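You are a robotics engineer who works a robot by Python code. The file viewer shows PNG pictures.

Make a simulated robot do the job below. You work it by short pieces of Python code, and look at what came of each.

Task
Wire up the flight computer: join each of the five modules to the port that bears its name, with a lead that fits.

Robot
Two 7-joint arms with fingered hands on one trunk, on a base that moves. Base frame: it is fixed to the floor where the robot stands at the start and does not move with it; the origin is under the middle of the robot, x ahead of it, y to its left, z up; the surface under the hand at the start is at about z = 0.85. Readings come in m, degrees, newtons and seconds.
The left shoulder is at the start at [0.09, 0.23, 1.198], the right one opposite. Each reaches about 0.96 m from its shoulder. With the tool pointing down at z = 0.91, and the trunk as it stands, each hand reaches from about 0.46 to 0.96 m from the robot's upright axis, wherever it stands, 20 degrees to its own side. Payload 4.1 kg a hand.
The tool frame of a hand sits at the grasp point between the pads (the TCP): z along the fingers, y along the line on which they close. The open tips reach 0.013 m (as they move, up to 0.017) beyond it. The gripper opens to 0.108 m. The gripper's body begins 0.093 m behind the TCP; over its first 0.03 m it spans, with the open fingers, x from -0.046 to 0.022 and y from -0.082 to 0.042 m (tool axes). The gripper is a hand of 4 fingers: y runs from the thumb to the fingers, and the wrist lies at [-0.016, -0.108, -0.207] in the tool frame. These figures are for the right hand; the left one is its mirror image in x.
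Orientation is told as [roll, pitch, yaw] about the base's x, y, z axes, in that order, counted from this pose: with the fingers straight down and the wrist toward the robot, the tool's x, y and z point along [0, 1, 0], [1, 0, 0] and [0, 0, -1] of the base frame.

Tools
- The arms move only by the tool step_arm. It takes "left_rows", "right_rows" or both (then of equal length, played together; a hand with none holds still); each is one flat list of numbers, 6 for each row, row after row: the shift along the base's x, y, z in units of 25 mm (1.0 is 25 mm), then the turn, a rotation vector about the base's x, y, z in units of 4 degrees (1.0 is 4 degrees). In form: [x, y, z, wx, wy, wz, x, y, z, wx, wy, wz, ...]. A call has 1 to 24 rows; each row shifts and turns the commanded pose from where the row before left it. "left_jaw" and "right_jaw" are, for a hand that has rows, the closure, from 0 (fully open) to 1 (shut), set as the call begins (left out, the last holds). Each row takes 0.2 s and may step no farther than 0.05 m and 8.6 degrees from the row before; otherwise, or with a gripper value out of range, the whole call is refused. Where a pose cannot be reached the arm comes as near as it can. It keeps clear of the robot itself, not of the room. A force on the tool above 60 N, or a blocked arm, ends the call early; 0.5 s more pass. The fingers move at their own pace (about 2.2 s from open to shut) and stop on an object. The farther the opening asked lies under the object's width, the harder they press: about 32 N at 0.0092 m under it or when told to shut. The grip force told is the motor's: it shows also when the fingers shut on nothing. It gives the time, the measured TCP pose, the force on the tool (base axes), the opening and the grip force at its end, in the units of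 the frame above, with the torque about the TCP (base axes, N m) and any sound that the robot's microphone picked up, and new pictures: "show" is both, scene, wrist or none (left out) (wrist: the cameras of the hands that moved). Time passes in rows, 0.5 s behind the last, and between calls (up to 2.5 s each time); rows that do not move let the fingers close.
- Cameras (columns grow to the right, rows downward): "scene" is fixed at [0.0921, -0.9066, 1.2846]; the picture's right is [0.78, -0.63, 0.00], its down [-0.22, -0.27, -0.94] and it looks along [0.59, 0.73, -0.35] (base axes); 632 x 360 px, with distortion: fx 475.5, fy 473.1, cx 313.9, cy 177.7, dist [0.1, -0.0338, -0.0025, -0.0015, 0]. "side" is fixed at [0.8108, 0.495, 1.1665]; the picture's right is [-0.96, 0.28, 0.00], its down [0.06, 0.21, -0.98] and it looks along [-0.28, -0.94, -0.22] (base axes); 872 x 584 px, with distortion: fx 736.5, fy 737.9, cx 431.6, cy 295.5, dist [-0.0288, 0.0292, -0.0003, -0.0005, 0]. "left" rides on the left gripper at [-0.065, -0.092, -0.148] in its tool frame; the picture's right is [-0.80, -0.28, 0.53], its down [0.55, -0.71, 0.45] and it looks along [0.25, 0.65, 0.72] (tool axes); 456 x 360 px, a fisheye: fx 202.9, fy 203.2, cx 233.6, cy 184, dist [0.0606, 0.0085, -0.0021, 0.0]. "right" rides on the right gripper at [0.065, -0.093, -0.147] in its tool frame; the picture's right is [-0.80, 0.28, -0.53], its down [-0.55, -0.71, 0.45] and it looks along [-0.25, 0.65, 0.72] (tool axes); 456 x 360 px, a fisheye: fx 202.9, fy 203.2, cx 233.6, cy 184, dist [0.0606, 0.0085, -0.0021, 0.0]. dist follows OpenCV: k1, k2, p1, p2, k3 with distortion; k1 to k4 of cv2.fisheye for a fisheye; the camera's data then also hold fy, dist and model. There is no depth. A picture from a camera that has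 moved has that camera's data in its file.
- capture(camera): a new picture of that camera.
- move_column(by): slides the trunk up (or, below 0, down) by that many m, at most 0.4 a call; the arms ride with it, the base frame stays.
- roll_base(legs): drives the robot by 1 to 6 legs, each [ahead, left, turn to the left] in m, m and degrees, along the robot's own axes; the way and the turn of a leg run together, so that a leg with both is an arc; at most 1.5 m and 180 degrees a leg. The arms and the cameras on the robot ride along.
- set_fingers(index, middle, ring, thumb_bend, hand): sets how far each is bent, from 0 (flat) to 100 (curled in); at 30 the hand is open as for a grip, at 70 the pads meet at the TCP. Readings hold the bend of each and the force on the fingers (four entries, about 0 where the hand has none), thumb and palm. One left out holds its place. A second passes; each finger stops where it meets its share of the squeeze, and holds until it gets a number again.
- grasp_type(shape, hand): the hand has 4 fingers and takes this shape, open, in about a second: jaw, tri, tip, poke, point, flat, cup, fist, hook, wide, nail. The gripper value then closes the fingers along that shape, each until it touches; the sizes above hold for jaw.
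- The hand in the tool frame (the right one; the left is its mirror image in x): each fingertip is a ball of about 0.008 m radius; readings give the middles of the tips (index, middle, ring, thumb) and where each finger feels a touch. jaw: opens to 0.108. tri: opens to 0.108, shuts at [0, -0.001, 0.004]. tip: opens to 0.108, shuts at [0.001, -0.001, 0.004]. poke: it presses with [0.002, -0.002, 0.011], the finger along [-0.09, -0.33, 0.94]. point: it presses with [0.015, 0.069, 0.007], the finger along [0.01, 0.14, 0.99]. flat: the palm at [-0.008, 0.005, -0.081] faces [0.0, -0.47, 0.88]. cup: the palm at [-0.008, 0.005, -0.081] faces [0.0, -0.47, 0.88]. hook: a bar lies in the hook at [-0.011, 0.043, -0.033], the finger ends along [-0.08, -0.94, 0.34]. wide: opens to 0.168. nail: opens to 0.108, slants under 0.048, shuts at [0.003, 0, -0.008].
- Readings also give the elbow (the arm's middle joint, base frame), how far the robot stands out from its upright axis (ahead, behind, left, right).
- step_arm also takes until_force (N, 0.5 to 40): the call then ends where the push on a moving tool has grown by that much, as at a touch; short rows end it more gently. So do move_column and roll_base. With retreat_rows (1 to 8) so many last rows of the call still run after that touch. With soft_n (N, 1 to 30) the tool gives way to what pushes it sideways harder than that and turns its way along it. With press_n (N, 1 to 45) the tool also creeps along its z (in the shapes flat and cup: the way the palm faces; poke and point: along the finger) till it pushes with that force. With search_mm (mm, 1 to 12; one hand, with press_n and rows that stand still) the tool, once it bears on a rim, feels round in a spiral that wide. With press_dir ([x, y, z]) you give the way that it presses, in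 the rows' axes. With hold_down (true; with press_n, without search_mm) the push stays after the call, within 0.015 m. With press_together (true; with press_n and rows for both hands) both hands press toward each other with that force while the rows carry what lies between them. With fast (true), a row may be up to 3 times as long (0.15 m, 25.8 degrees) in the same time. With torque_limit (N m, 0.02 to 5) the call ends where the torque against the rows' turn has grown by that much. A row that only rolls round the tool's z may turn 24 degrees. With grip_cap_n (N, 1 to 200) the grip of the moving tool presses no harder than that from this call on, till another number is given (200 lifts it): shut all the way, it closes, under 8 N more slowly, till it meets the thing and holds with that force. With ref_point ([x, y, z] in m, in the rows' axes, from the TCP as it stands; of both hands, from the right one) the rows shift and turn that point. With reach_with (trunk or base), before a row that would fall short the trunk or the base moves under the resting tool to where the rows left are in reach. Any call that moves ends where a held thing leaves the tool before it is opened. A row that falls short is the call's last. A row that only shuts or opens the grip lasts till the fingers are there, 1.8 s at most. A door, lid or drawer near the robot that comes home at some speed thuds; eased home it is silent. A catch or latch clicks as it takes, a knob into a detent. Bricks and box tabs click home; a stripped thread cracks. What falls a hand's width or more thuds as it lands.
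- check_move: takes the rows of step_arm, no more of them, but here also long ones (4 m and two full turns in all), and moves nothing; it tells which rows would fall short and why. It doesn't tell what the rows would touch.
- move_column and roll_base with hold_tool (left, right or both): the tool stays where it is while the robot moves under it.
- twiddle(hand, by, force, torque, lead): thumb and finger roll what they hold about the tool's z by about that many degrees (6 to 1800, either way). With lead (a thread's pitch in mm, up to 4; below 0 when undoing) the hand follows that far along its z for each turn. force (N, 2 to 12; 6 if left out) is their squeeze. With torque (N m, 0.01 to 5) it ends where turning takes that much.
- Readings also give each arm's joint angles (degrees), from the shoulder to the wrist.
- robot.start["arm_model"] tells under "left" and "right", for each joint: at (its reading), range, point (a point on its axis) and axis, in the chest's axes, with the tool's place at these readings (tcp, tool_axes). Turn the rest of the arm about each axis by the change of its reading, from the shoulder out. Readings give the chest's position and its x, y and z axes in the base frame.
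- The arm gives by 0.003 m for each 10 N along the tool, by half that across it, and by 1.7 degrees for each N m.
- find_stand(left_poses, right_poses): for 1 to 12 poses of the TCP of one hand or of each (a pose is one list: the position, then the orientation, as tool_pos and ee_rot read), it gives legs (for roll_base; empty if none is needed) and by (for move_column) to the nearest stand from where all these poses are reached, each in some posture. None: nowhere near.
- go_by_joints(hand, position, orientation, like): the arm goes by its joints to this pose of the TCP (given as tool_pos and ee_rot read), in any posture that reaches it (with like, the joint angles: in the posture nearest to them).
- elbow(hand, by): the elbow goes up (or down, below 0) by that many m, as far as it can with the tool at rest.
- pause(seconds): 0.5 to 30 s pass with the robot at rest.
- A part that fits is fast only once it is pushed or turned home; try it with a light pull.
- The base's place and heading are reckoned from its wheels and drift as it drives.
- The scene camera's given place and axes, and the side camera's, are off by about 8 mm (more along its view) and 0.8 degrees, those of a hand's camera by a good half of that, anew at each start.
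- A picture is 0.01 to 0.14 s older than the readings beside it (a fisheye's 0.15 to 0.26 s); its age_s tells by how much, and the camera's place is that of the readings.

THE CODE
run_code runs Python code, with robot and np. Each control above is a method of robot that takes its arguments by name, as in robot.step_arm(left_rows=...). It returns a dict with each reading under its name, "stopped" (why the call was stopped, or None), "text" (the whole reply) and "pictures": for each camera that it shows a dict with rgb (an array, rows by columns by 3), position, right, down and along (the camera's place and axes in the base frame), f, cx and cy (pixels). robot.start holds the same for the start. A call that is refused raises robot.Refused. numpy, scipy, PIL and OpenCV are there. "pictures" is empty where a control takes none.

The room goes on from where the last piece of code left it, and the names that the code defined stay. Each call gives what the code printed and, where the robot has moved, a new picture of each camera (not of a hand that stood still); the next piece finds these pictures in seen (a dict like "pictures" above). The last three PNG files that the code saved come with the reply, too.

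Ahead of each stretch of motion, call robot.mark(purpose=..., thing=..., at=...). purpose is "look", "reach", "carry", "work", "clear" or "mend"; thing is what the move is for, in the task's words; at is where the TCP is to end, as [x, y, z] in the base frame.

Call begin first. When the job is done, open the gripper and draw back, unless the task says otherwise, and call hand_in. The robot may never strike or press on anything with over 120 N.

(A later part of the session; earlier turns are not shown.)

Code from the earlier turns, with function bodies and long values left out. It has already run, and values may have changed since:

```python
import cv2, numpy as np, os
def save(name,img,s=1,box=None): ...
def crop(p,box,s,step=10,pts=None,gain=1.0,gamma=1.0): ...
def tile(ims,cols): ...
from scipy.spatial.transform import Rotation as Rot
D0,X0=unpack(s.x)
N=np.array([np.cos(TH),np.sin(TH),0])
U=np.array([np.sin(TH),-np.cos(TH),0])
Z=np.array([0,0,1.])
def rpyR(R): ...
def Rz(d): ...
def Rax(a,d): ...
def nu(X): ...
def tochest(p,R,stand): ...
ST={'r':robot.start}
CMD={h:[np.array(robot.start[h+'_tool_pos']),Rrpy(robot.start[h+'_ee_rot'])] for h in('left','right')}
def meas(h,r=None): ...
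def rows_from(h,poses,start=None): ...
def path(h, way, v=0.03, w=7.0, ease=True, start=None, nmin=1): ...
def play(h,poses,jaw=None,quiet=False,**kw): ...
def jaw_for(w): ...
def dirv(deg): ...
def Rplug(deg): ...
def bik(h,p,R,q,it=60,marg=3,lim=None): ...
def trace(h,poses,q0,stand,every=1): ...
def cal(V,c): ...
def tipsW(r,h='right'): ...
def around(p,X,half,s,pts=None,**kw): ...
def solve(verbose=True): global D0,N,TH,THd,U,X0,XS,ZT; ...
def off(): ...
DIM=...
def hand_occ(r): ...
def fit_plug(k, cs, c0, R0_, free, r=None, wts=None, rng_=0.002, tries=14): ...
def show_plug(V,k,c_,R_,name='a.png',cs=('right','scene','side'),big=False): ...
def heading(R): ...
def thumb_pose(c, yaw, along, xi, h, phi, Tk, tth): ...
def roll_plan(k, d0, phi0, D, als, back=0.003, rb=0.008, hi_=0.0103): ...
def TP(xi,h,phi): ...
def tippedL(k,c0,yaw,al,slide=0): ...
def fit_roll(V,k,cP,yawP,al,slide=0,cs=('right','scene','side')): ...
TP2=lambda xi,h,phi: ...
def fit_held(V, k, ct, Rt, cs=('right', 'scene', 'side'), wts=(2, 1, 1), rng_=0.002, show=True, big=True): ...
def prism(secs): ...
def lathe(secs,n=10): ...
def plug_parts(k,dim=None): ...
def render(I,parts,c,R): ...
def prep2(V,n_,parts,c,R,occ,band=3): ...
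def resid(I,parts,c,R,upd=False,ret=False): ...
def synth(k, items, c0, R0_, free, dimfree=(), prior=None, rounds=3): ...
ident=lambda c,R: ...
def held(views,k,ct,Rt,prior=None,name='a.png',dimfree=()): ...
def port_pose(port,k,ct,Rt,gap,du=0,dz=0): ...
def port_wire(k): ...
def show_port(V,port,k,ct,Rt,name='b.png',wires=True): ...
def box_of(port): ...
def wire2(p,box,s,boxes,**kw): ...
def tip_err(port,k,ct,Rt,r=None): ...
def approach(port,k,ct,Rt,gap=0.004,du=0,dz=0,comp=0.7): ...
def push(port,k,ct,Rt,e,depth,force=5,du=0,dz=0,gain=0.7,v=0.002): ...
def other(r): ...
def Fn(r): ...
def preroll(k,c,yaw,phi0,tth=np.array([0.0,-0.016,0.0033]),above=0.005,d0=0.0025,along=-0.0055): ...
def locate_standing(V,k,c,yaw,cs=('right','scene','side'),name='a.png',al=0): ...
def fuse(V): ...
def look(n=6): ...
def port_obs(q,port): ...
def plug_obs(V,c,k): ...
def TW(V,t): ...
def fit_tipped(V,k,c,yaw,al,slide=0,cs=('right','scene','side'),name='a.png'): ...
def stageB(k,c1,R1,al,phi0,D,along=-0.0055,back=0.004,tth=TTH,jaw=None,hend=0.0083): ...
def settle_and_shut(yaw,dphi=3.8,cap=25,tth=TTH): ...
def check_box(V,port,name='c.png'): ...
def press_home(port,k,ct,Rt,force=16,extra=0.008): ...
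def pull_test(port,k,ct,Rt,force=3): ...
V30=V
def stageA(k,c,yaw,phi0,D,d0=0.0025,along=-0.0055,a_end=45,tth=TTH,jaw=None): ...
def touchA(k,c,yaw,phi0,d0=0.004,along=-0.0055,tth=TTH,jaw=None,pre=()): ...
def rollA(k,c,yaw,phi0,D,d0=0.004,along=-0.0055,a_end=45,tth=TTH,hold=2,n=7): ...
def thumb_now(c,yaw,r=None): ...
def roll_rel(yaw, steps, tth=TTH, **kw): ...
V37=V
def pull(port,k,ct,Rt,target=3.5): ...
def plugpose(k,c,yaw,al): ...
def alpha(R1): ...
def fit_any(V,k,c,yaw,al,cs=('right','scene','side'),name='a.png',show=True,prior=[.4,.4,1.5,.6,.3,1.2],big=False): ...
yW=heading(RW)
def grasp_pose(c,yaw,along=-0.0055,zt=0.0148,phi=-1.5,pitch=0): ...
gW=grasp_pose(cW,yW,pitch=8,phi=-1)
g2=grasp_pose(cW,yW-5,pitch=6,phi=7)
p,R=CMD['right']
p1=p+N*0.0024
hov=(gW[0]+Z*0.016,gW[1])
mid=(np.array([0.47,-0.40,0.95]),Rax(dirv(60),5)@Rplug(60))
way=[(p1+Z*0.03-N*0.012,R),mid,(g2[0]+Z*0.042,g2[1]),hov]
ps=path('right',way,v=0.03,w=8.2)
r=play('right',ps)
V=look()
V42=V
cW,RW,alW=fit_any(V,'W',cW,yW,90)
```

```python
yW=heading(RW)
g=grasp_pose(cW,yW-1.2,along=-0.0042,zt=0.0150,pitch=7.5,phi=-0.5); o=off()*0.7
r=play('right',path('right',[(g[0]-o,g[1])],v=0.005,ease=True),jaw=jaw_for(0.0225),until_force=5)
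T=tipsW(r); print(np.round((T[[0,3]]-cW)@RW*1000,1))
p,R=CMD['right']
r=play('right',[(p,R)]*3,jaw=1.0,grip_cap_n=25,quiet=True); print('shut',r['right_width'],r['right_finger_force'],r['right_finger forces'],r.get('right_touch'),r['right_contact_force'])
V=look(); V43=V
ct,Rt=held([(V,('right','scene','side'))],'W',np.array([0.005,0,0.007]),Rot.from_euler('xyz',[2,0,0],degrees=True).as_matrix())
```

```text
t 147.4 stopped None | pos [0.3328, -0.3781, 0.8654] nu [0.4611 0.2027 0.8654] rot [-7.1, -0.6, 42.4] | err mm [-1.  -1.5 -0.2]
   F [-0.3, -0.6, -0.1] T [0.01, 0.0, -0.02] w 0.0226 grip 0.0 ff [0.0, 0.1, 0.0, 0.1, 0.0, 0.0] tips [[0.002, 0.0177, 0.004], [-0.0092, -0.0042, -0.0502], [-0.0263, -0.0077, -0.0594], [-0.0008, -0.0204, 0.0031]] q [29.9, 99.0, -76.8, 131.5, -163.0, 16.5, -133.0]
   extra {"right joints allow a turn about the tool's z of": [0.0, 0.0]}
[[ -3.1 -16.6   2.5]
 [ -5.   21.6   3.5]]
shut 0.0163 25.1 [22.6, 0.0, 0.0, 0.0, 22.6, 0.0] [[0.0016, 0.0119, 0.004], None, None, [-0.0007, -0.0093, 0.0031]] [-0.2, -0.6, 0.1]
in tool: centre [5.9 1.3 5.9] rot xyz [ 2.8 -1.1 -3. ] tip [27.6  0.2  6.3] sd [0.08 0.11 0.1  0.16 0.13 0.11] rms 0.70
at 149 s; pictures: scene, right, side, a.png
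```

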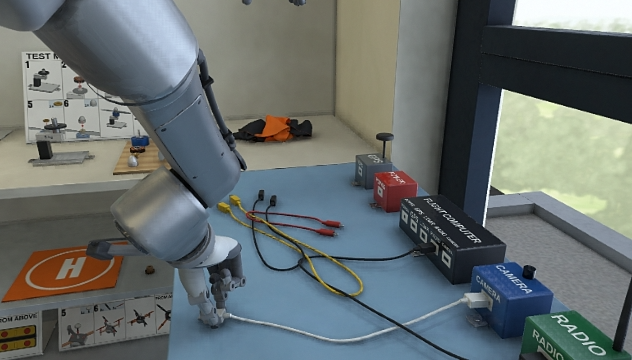

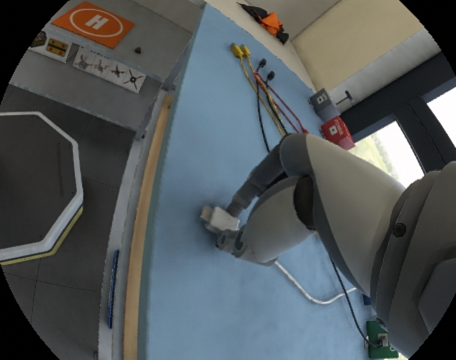

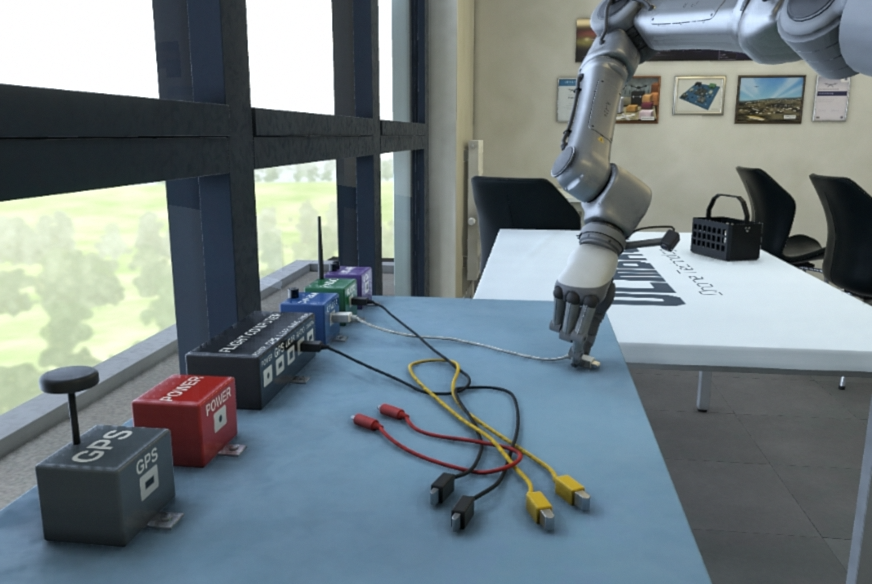

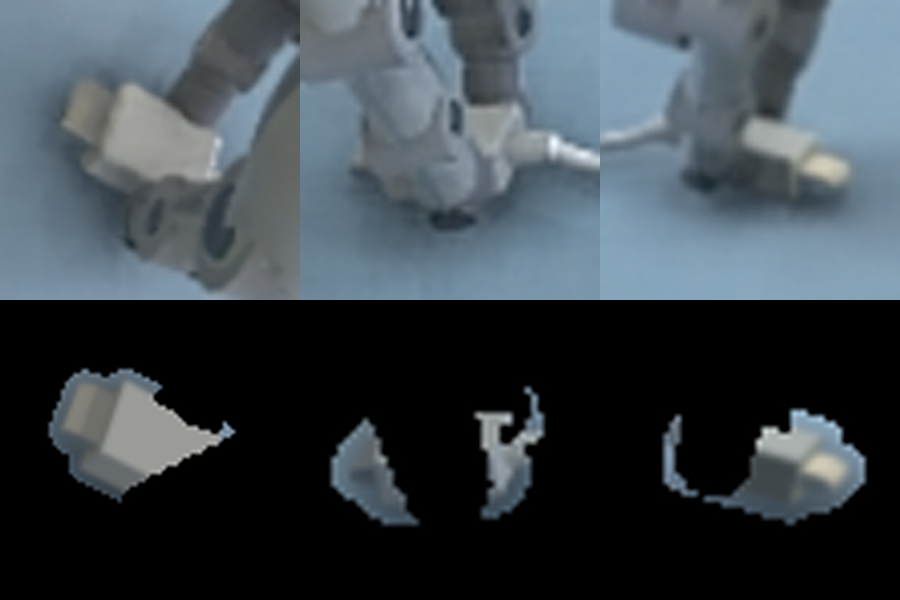

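```python
g1=port_pose('fCAM','W',ct,Rt,0.028,du=0.0,dz=0.010); g2=port_pose('fCAM','W',ct,Rt,0.007,dz=0.001)
p,R=CMD['right']
way=[(p+Z*0.03+np.array([0.012,0,0]),Rax(dirv(122),4)@Rz(-10)@R),(np.array([0.43,-0.39,0.925]),Rax(dirv(72),4)@Rplug(72)),(np.array([0.54,-0.435,0.927]),Rplug(14)),g1]
ps=path('right',way,v=0.028,w=8.0,ease=False); ps+=path('right',[g2],v=0.008,start=ps[-1]); ps.append(ps[-1]); print(len(ps))
q=trace('right',ps,V['r']['right_joint angles'],(0,0,0,0.12),every=4)
robot.mark(purpose='carry',thing='CAMERA lead plug to the flight computer CAMERA port',at=[float(v) for v in g2[0]])
# split so that the one stop between calls falls just before the last approach
n=len(ps)
if n>24:
    ps=path('right',way,v=0.032,w=8.4,ease=False); ps+=path('right',[g2],v=0.011,start=ps[-1],ease=False); print(len(ps))
r=play('right',ps)
V=look(); V44=V
ct,Rt=held([(V,('right','scene','side'))],'W',ct,Rt)
show_port(V,'fCAM','W',ct,Rt); check_box(V,'fCAM')
```

```text
27
0 [ 0.342 -0.377  0.887] [-7.  2. 35.] [  24.  100.  -65.  132. -147.   23. -141.] e0 m12 elbow [ 0.12 -0.61  1.34]
4 [ 0.391 -0.384  0.912] [-3.  3.  5.] [  17.   95.  -47.  131. -142.   45. -118.] e0 m13 elbow [ 0.12 -0.62  1.31]
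8 [ 0.444 -0.396  0.925] [ -0.   4. -25.] [  21.   85.  -40.  127. -139.   69.  -98.] e0 m17 elbow [ 0.16 -0.61  1.26]
12 [ 0.502 -0.42   0.926] [ -0.   1. -56.] [  39.   77.  -53.  115. -137.   88.  -74.] e0 m27 elbow [ 0.23 -0.59  1.24]
16 [ 0.565 -0.447  0.92 ] [  0.  -1. -87.] [  62.   69.  -77.   93. -125.   93.  -51.] e0 m22 elbow [ 0.32 -0.54  1.27]
20 [ 0.635 -0.481  0.901] [   1.   -3. -118.] [  72.   54.  -94.   55. -105.   92.  -43.] e0 m23 elbow [ 0.4  -0.46  1.27]
24 [ 0.653 -0.489  0.892] [   1.   -3. -118.] [  74.   50. -100.   47. -101.   88.  -46.] e0 m27 elbow [ 0.41 -0.44  1.26]
23
t 154.0 stopped None | pos [0.6547, -0.4896, 0.8908] nu [0.8    0.1683 0.8908] rot [1.6, -3.1, -117.9] | err mm [ 0.4  0.4 -0.9]
   F [0.5, 0.2, 0.5] T [-0.01, 0.02, 0.01] w 0.0162 grip 25.5 ff [22.6, 0.0, 0.0, 0.0, 22.4, 0.0] tips [[0.0013, 0.0157, 0.0042], [-0.0093, -0.0034, -0.0642], [-0.0269, -0.0046, -0.0712], [-0.0001, -0.0147, 0.0033]] q [58.2, 50.3, -60.4, 53.1, -132.0, 103.4, -50.1]
   extra {'right_touch': [[0.001, 0.0119, 0.0041], None, None, [0.0007, -0.009, 0.0026]], "right joints allow a turn about the tool's z of": [40.0, -110.0]}
in tool: centre [6.  1.6 6.7] rot xyz [ 2.9 -0.7 -2.7] tip [27.7  0.6  7. ] sd [0.07 0.12 0.11 0.2  0.14 0.12] rms 0.80 
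tip minus port (n,u,z) mm [-5.8 -0.2  0.2] plug angles in port frame [-0.3  0.7  0.2]
at 154 s; pictures: scene, right, side, a.png, b.png, c.png
```

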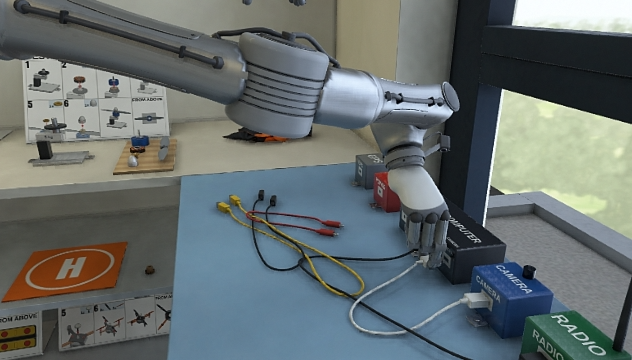

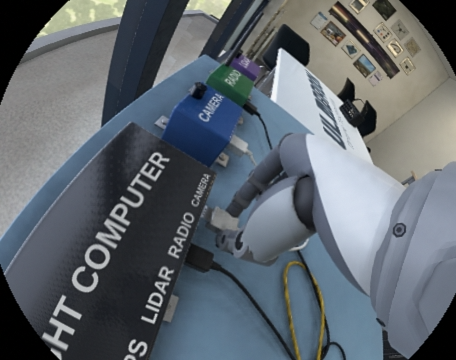

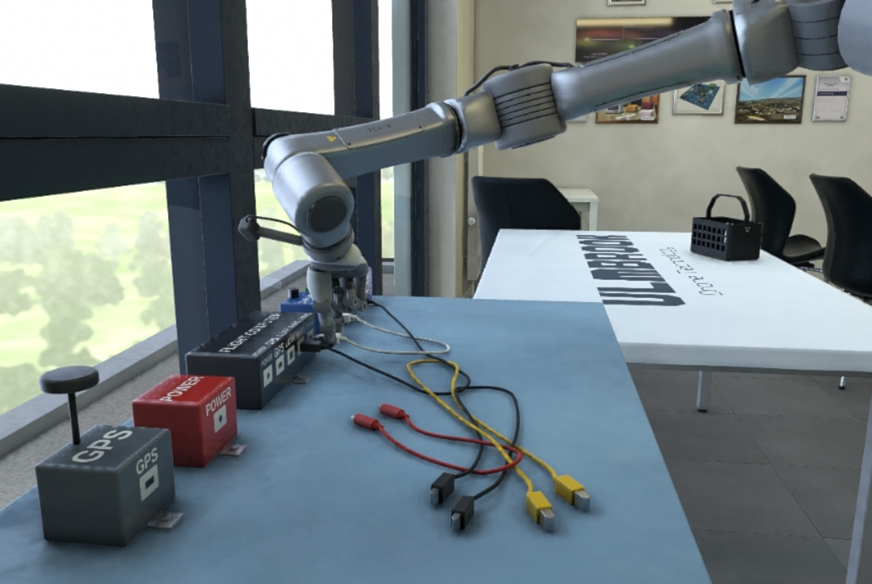

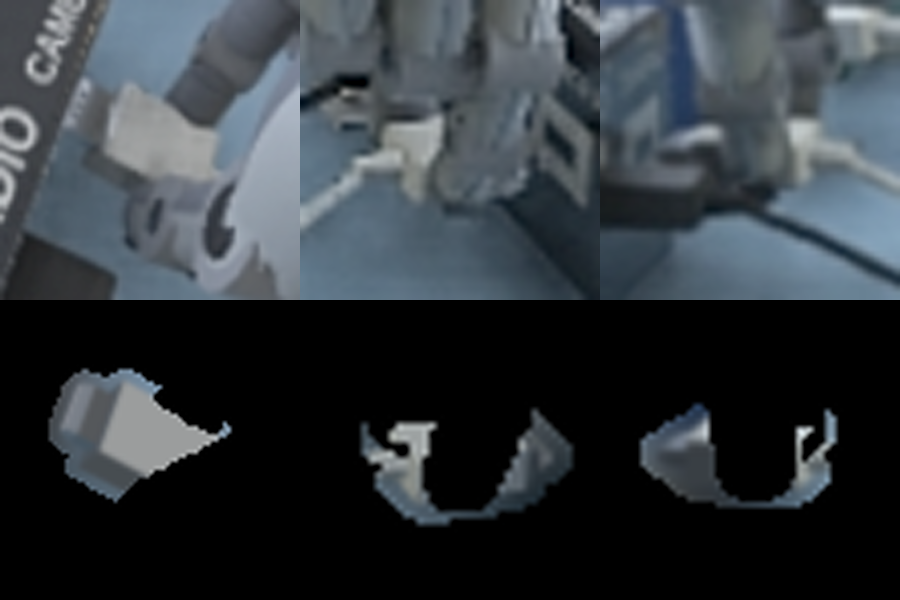

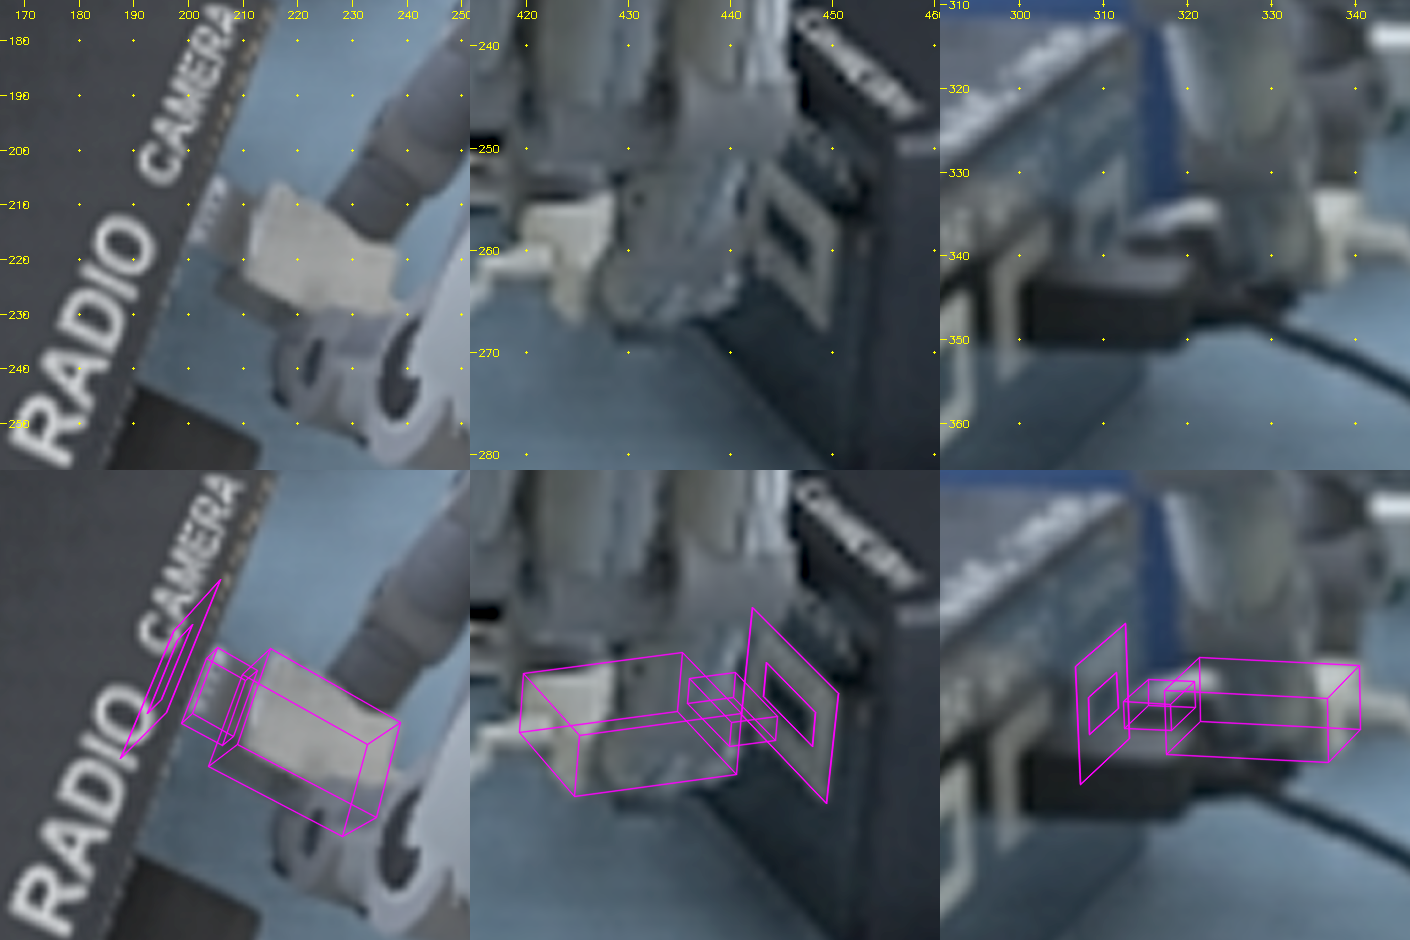

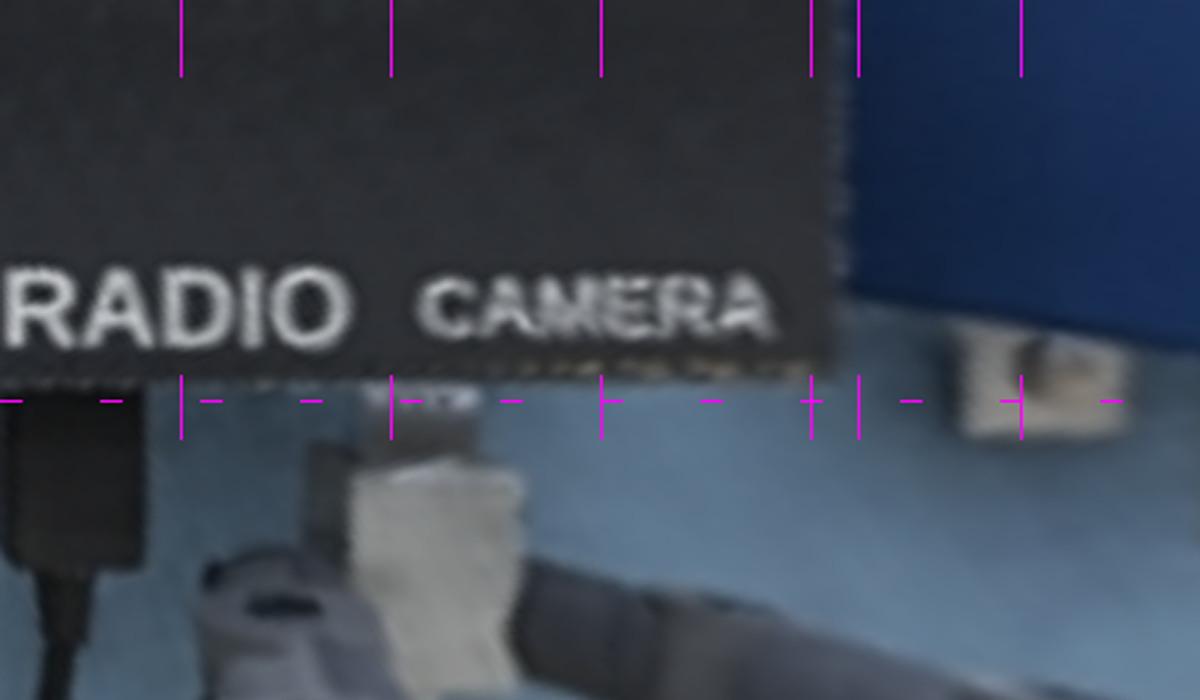

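```python
robot.mark(purpose='work',thing='CAMERA lead plug into the flight computer CAMERA port',at=[float(v) for v in CMD['right'][0]+N*0.015])
e=tip_err('fCAM','W',ct,Rt)
e=push('fCAM','W',ct,Rt,e,0.012,force=8,du=-0.0003,dz=0.0002,gain=1.0,v=0.0025); print(other(ST['r']))
if e[0]>0.002:
    r=press_home('fCAM','W',ct,Rt,force=18)
V=look(); V45=V
show_port(V,'fCAM','W',ct,Rt)
```

```text
t 156.0 stopped stopped in row 7 (right hand): the force on the tool changed by as much as was asked; the commanded pose now lies on the row's line, as far along as the tool got | pos [0.6633, -0.4939, 0.8902] nu [0.8096 0.1685 0.8902] rot [1.7, -3.1, -117.8] | err mm [0. 0. 0.]
   F [-2.4, 1.7, -0.1] T [-0.02, 0.01, 0.0] w 0.0156 grip 25.3 ff [22.8, 0.0, 0.0, 0.0, 23.1, 0.1] tips [[-0.0002, 0.0161, 0.004], [-0.0093, -0.0034, -0.0642], [-0.0269, -0.0046, -0.0712], [0.0001, -0.0142, 0.0031]] q [59.2, 48.9, -60.6, 49.2, -132.6, 102.1, -52.0]
   extra {'right_touch': [[0.0003, 0.0126, 0.0038], None, None, [0.0003, -0.0085, 0.0027]], "right joints allow a turn about the tool's z of": [30.0, -110.0], 'stopped in row 7 (right hand)': "the force on the tool changed by as much as was asked; the commanded pose now lies on the row's line, as far along as the tool got"}
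push: tip-port [ 3.   0.1 -0.9] F nuz [-2.9 -0.5 -0.1]
["stopped in row 7 (right hand): the force on the tool changed by as much as was asked; the commanded pose now lies on the row's line, as far along as the tool got"]
home: tip-port [ 9.2  0.5 -1.6] F [-7.4 -0.4 -0.1] [0.0, 0.03, 0.02] [1.3, -3.0, -117.8] 0.0155 ['heard: snap', 'stopped in row 9 (right hand):']
tip minus port (n,u,z) mm [ 9.4  0.8 -0.8] plug angles in port frame [-0.1  0.4  0.2]
at 159 s; pictures: scene, right, side, b.png
```

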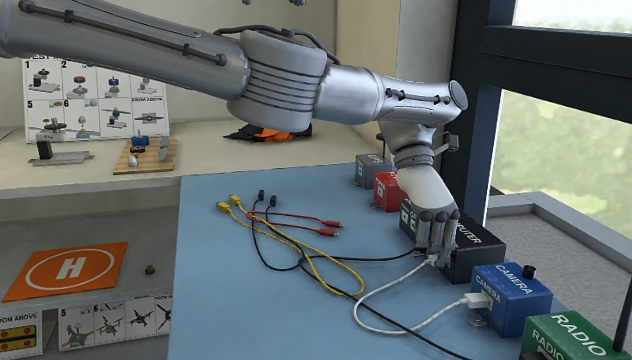

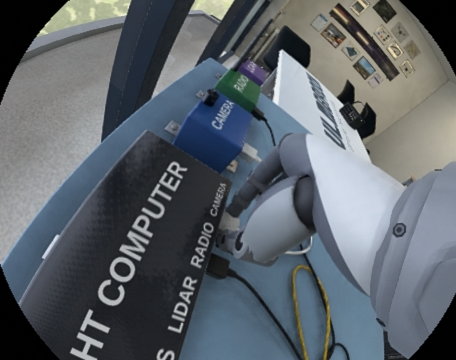

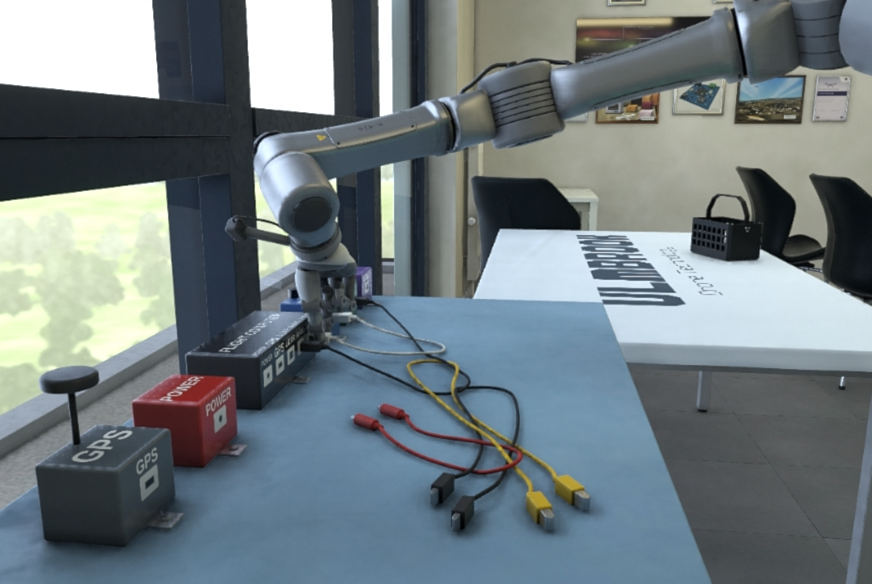

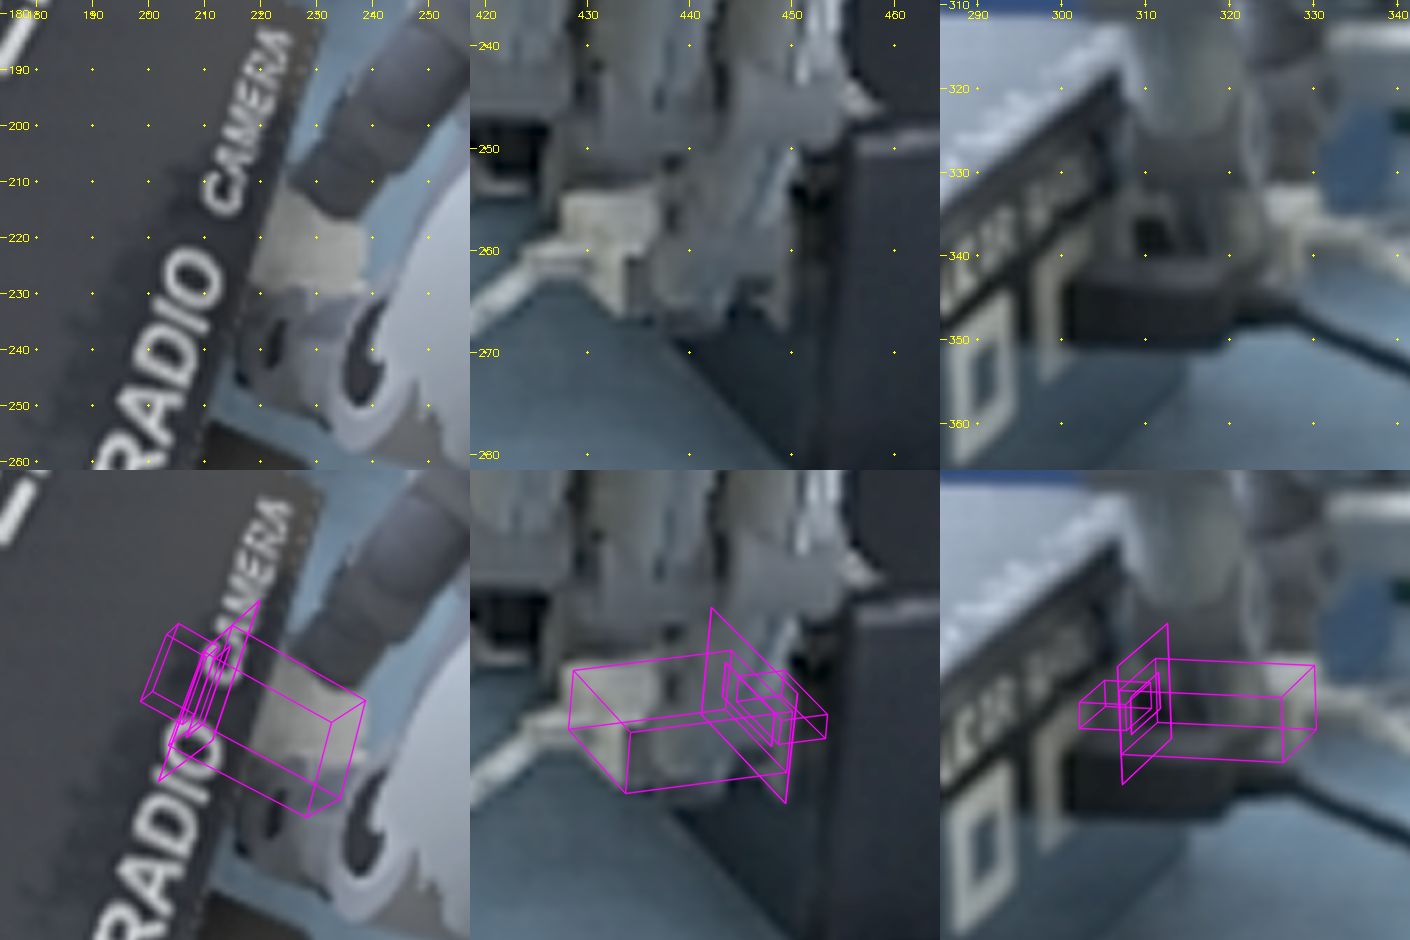

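```python
robot.mark(purpose='work',thing='CAMERA lead plug (light pull to check it)',at=[float(v) for v in meas('right')[0]])
r=pull('fCAM','W',ct,Rt,target=2.5)
V=look(); V46=V
Rp=np.array([N,U,-Z]).T
def seated(V,port,k,cs=('right','scene','side'),name='a.png',show=True):
    c_=X0[port]-N*DIM[k][0]/2
    c1,R1,dim,inf=synth(k,[(V,n_,1,ident) for n_ in cs],c_,Rp,[('t',N),('t',U),('t',Z),('r',Z),('r',U)],prior=[.3,2,2,1.5,1.5],rounds=4)
    print(port,'gap %.1f mm'%(-(nu(c1-X0[port])[0]+DIM[k][0]/2)*1000),'u,z',np.round(nu(c1-X0[port])[1:]*1000,1),'angles',np.round(Rot.from_matrix(Rp.T@R1).as_euler('xyz',degrees=True),1),'rms %.2f'%inf['rms'],inf['sd'])
    if show: show_plug(V,k,c1,R1,name=name,cs=cs,big=len(cs)==2)
    return c1,R1
seated(V,'fCAM','W',cs=('scene','side'),name='a.png'); seated(V42,'mCAM','W',cs=('scene','side'),name='b.png'); seated(V42,'fRAD','B',cs=('scene','side'),name='c.png');
seated(V30,'mCAM','W',show=False); seated(V30,'mRAD','B',cs=('right','side'),show=False); seated(V37,'mCAM','W',show=False); seated(V37,'mRAD','B',cs=('right','side'),show=False);
```

```text
pull 4.2 mm: tip-port [ 7.8  1.  -0.1] F [2.2 0.9 0.8] []
fCAM gap -0.1 mm u,z [1.2 0.9] angles [0.1 3.6 1.1] rms 0.75 [0.15 0.35 0.21 0.29 0.23]
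mCAM gap 1.0 mm u,z [-0.4  1.6] angles [-0.1 -1.9  3.6] rms 0.86 [0.1  0.1  0.06 0.16 0.11]
fRAD gap 0.9 mm u,z [0.3 0.6] angles [-0.   2.1 -1.1] rms 0.82 [0.13 0.22 0.11 0.34 0.16]
mCAM gap 0.9 mm u,z [-0.9  1.2] angles [-0.2 -3.6  3.4] rms 0.93 [0.06 0.04 0.05 0.07 0.09]
mRAD gap 3.3 mm u,z [-2.2 -0.3] angles [0.1 3.8 1.3] rms 0.74 [0.15 0.28 0.25 0.27 0.27]
mCAM gap 1.6 mm u,z [-1.6  1.1] angles [-0.  -0.7  2.1] rms 0.87 [0.06 0.05 0.05 0.09 0.09]
mRAD gap 0.4 mm u,z [-1.7 -0.5] angles [-0.   2.1 -0.3] rms 0.70 [0.12 0.46 0.27 0.3  0.2 ]
at 160 s; pictures: scene, side, a.png, b.png, c.png
```

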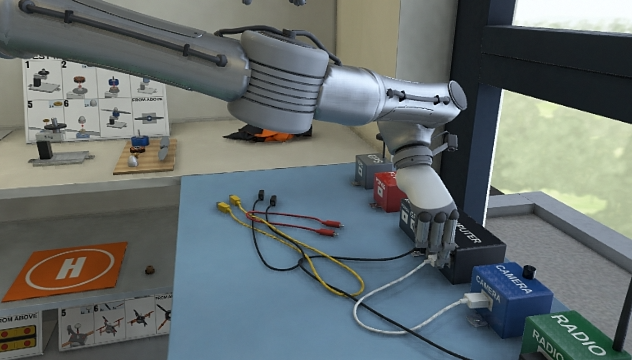

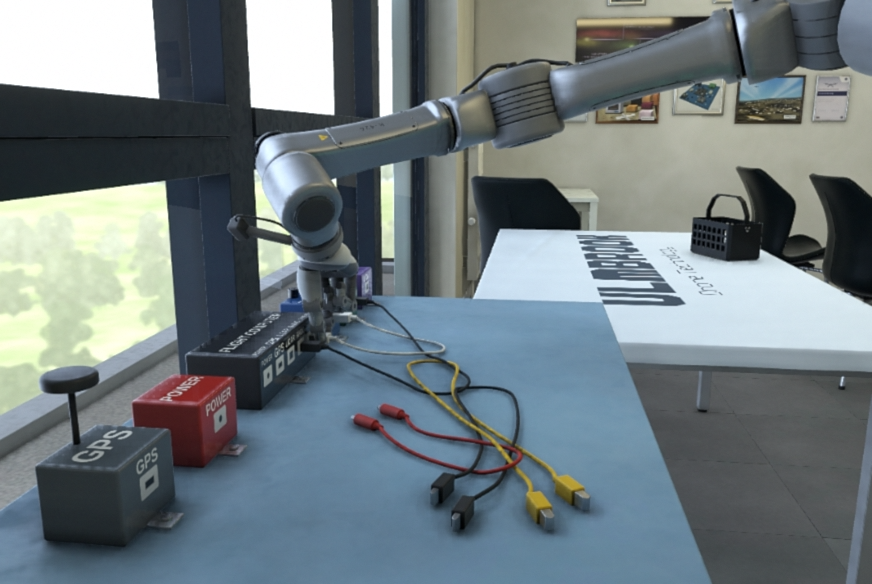

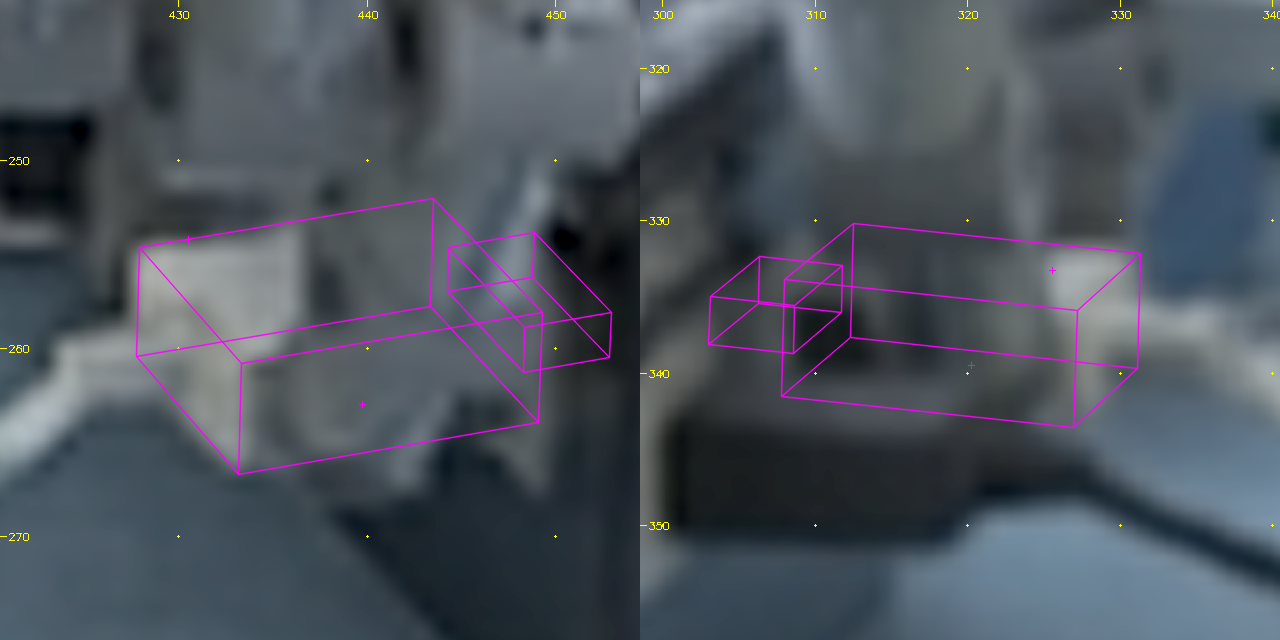

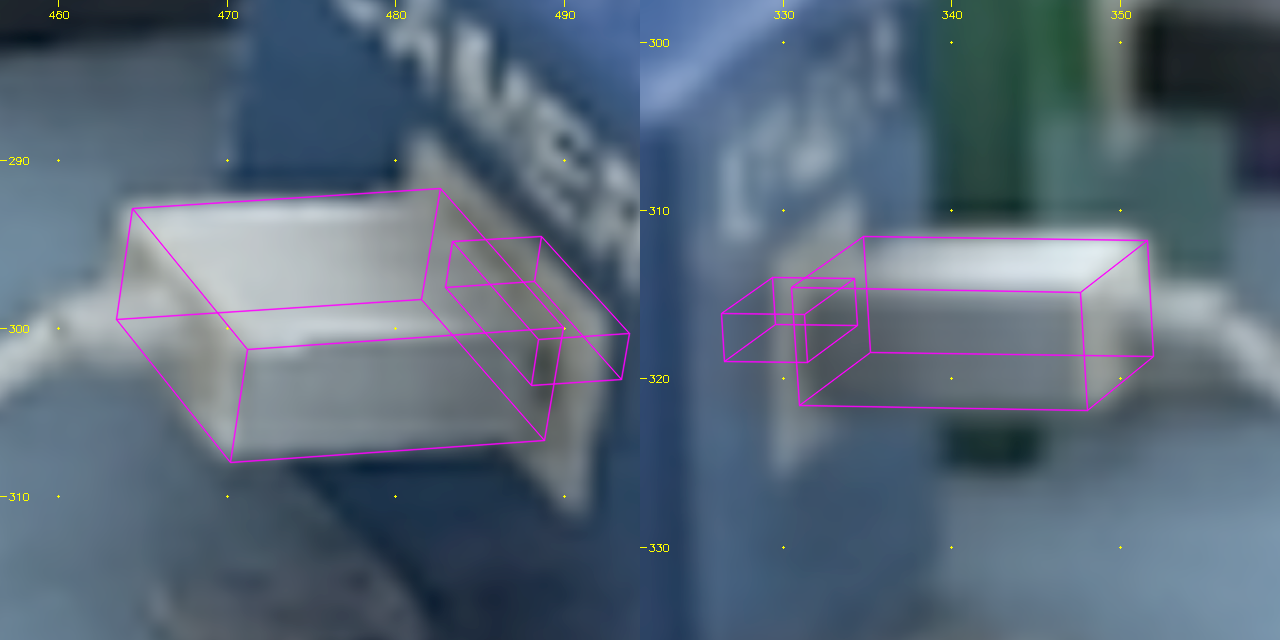

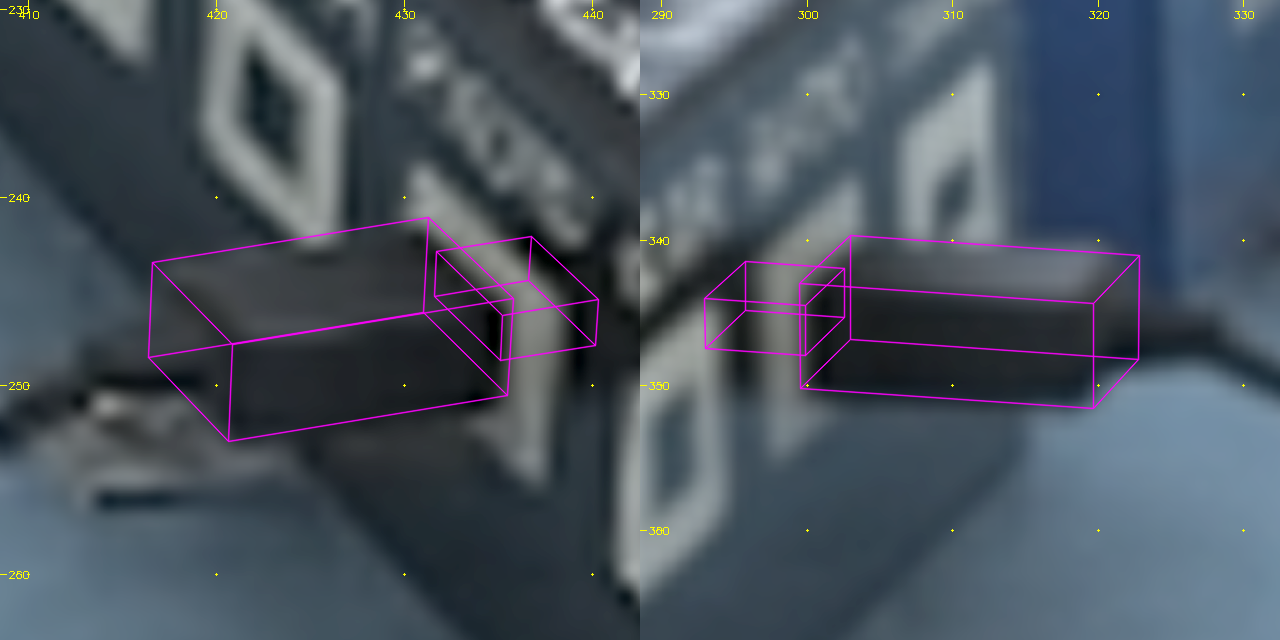

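```python
seated(V,'mCAM','W',cs=('scene',),show=False); seated(V42,'mCAM','W',cs=('scene',),show=False)
save('a.png',V42['right']['rgb'],3.5)
Vl=V['left']['rgb']; save('b.png',Vl,3.5)
save('c.png',crop(cal(V,'side'),(330,330,620,550),6,step=0))
```

```text
mCAM gap 1.3 mm u,z [-0.8  1.3] angles [-0.  -0.9  0.6] rms 0.88 [0.46 0.67 0.53 0.23 0.16]
mCAM gap 1.2 mm u,z [-0.4  1.6] angles [-0.  -1.5  1.1] rms 0.89 [0.4  0.54 0.45 0.22 0.18]
at 160 s; pictures: a.png, b.png, c.png
```

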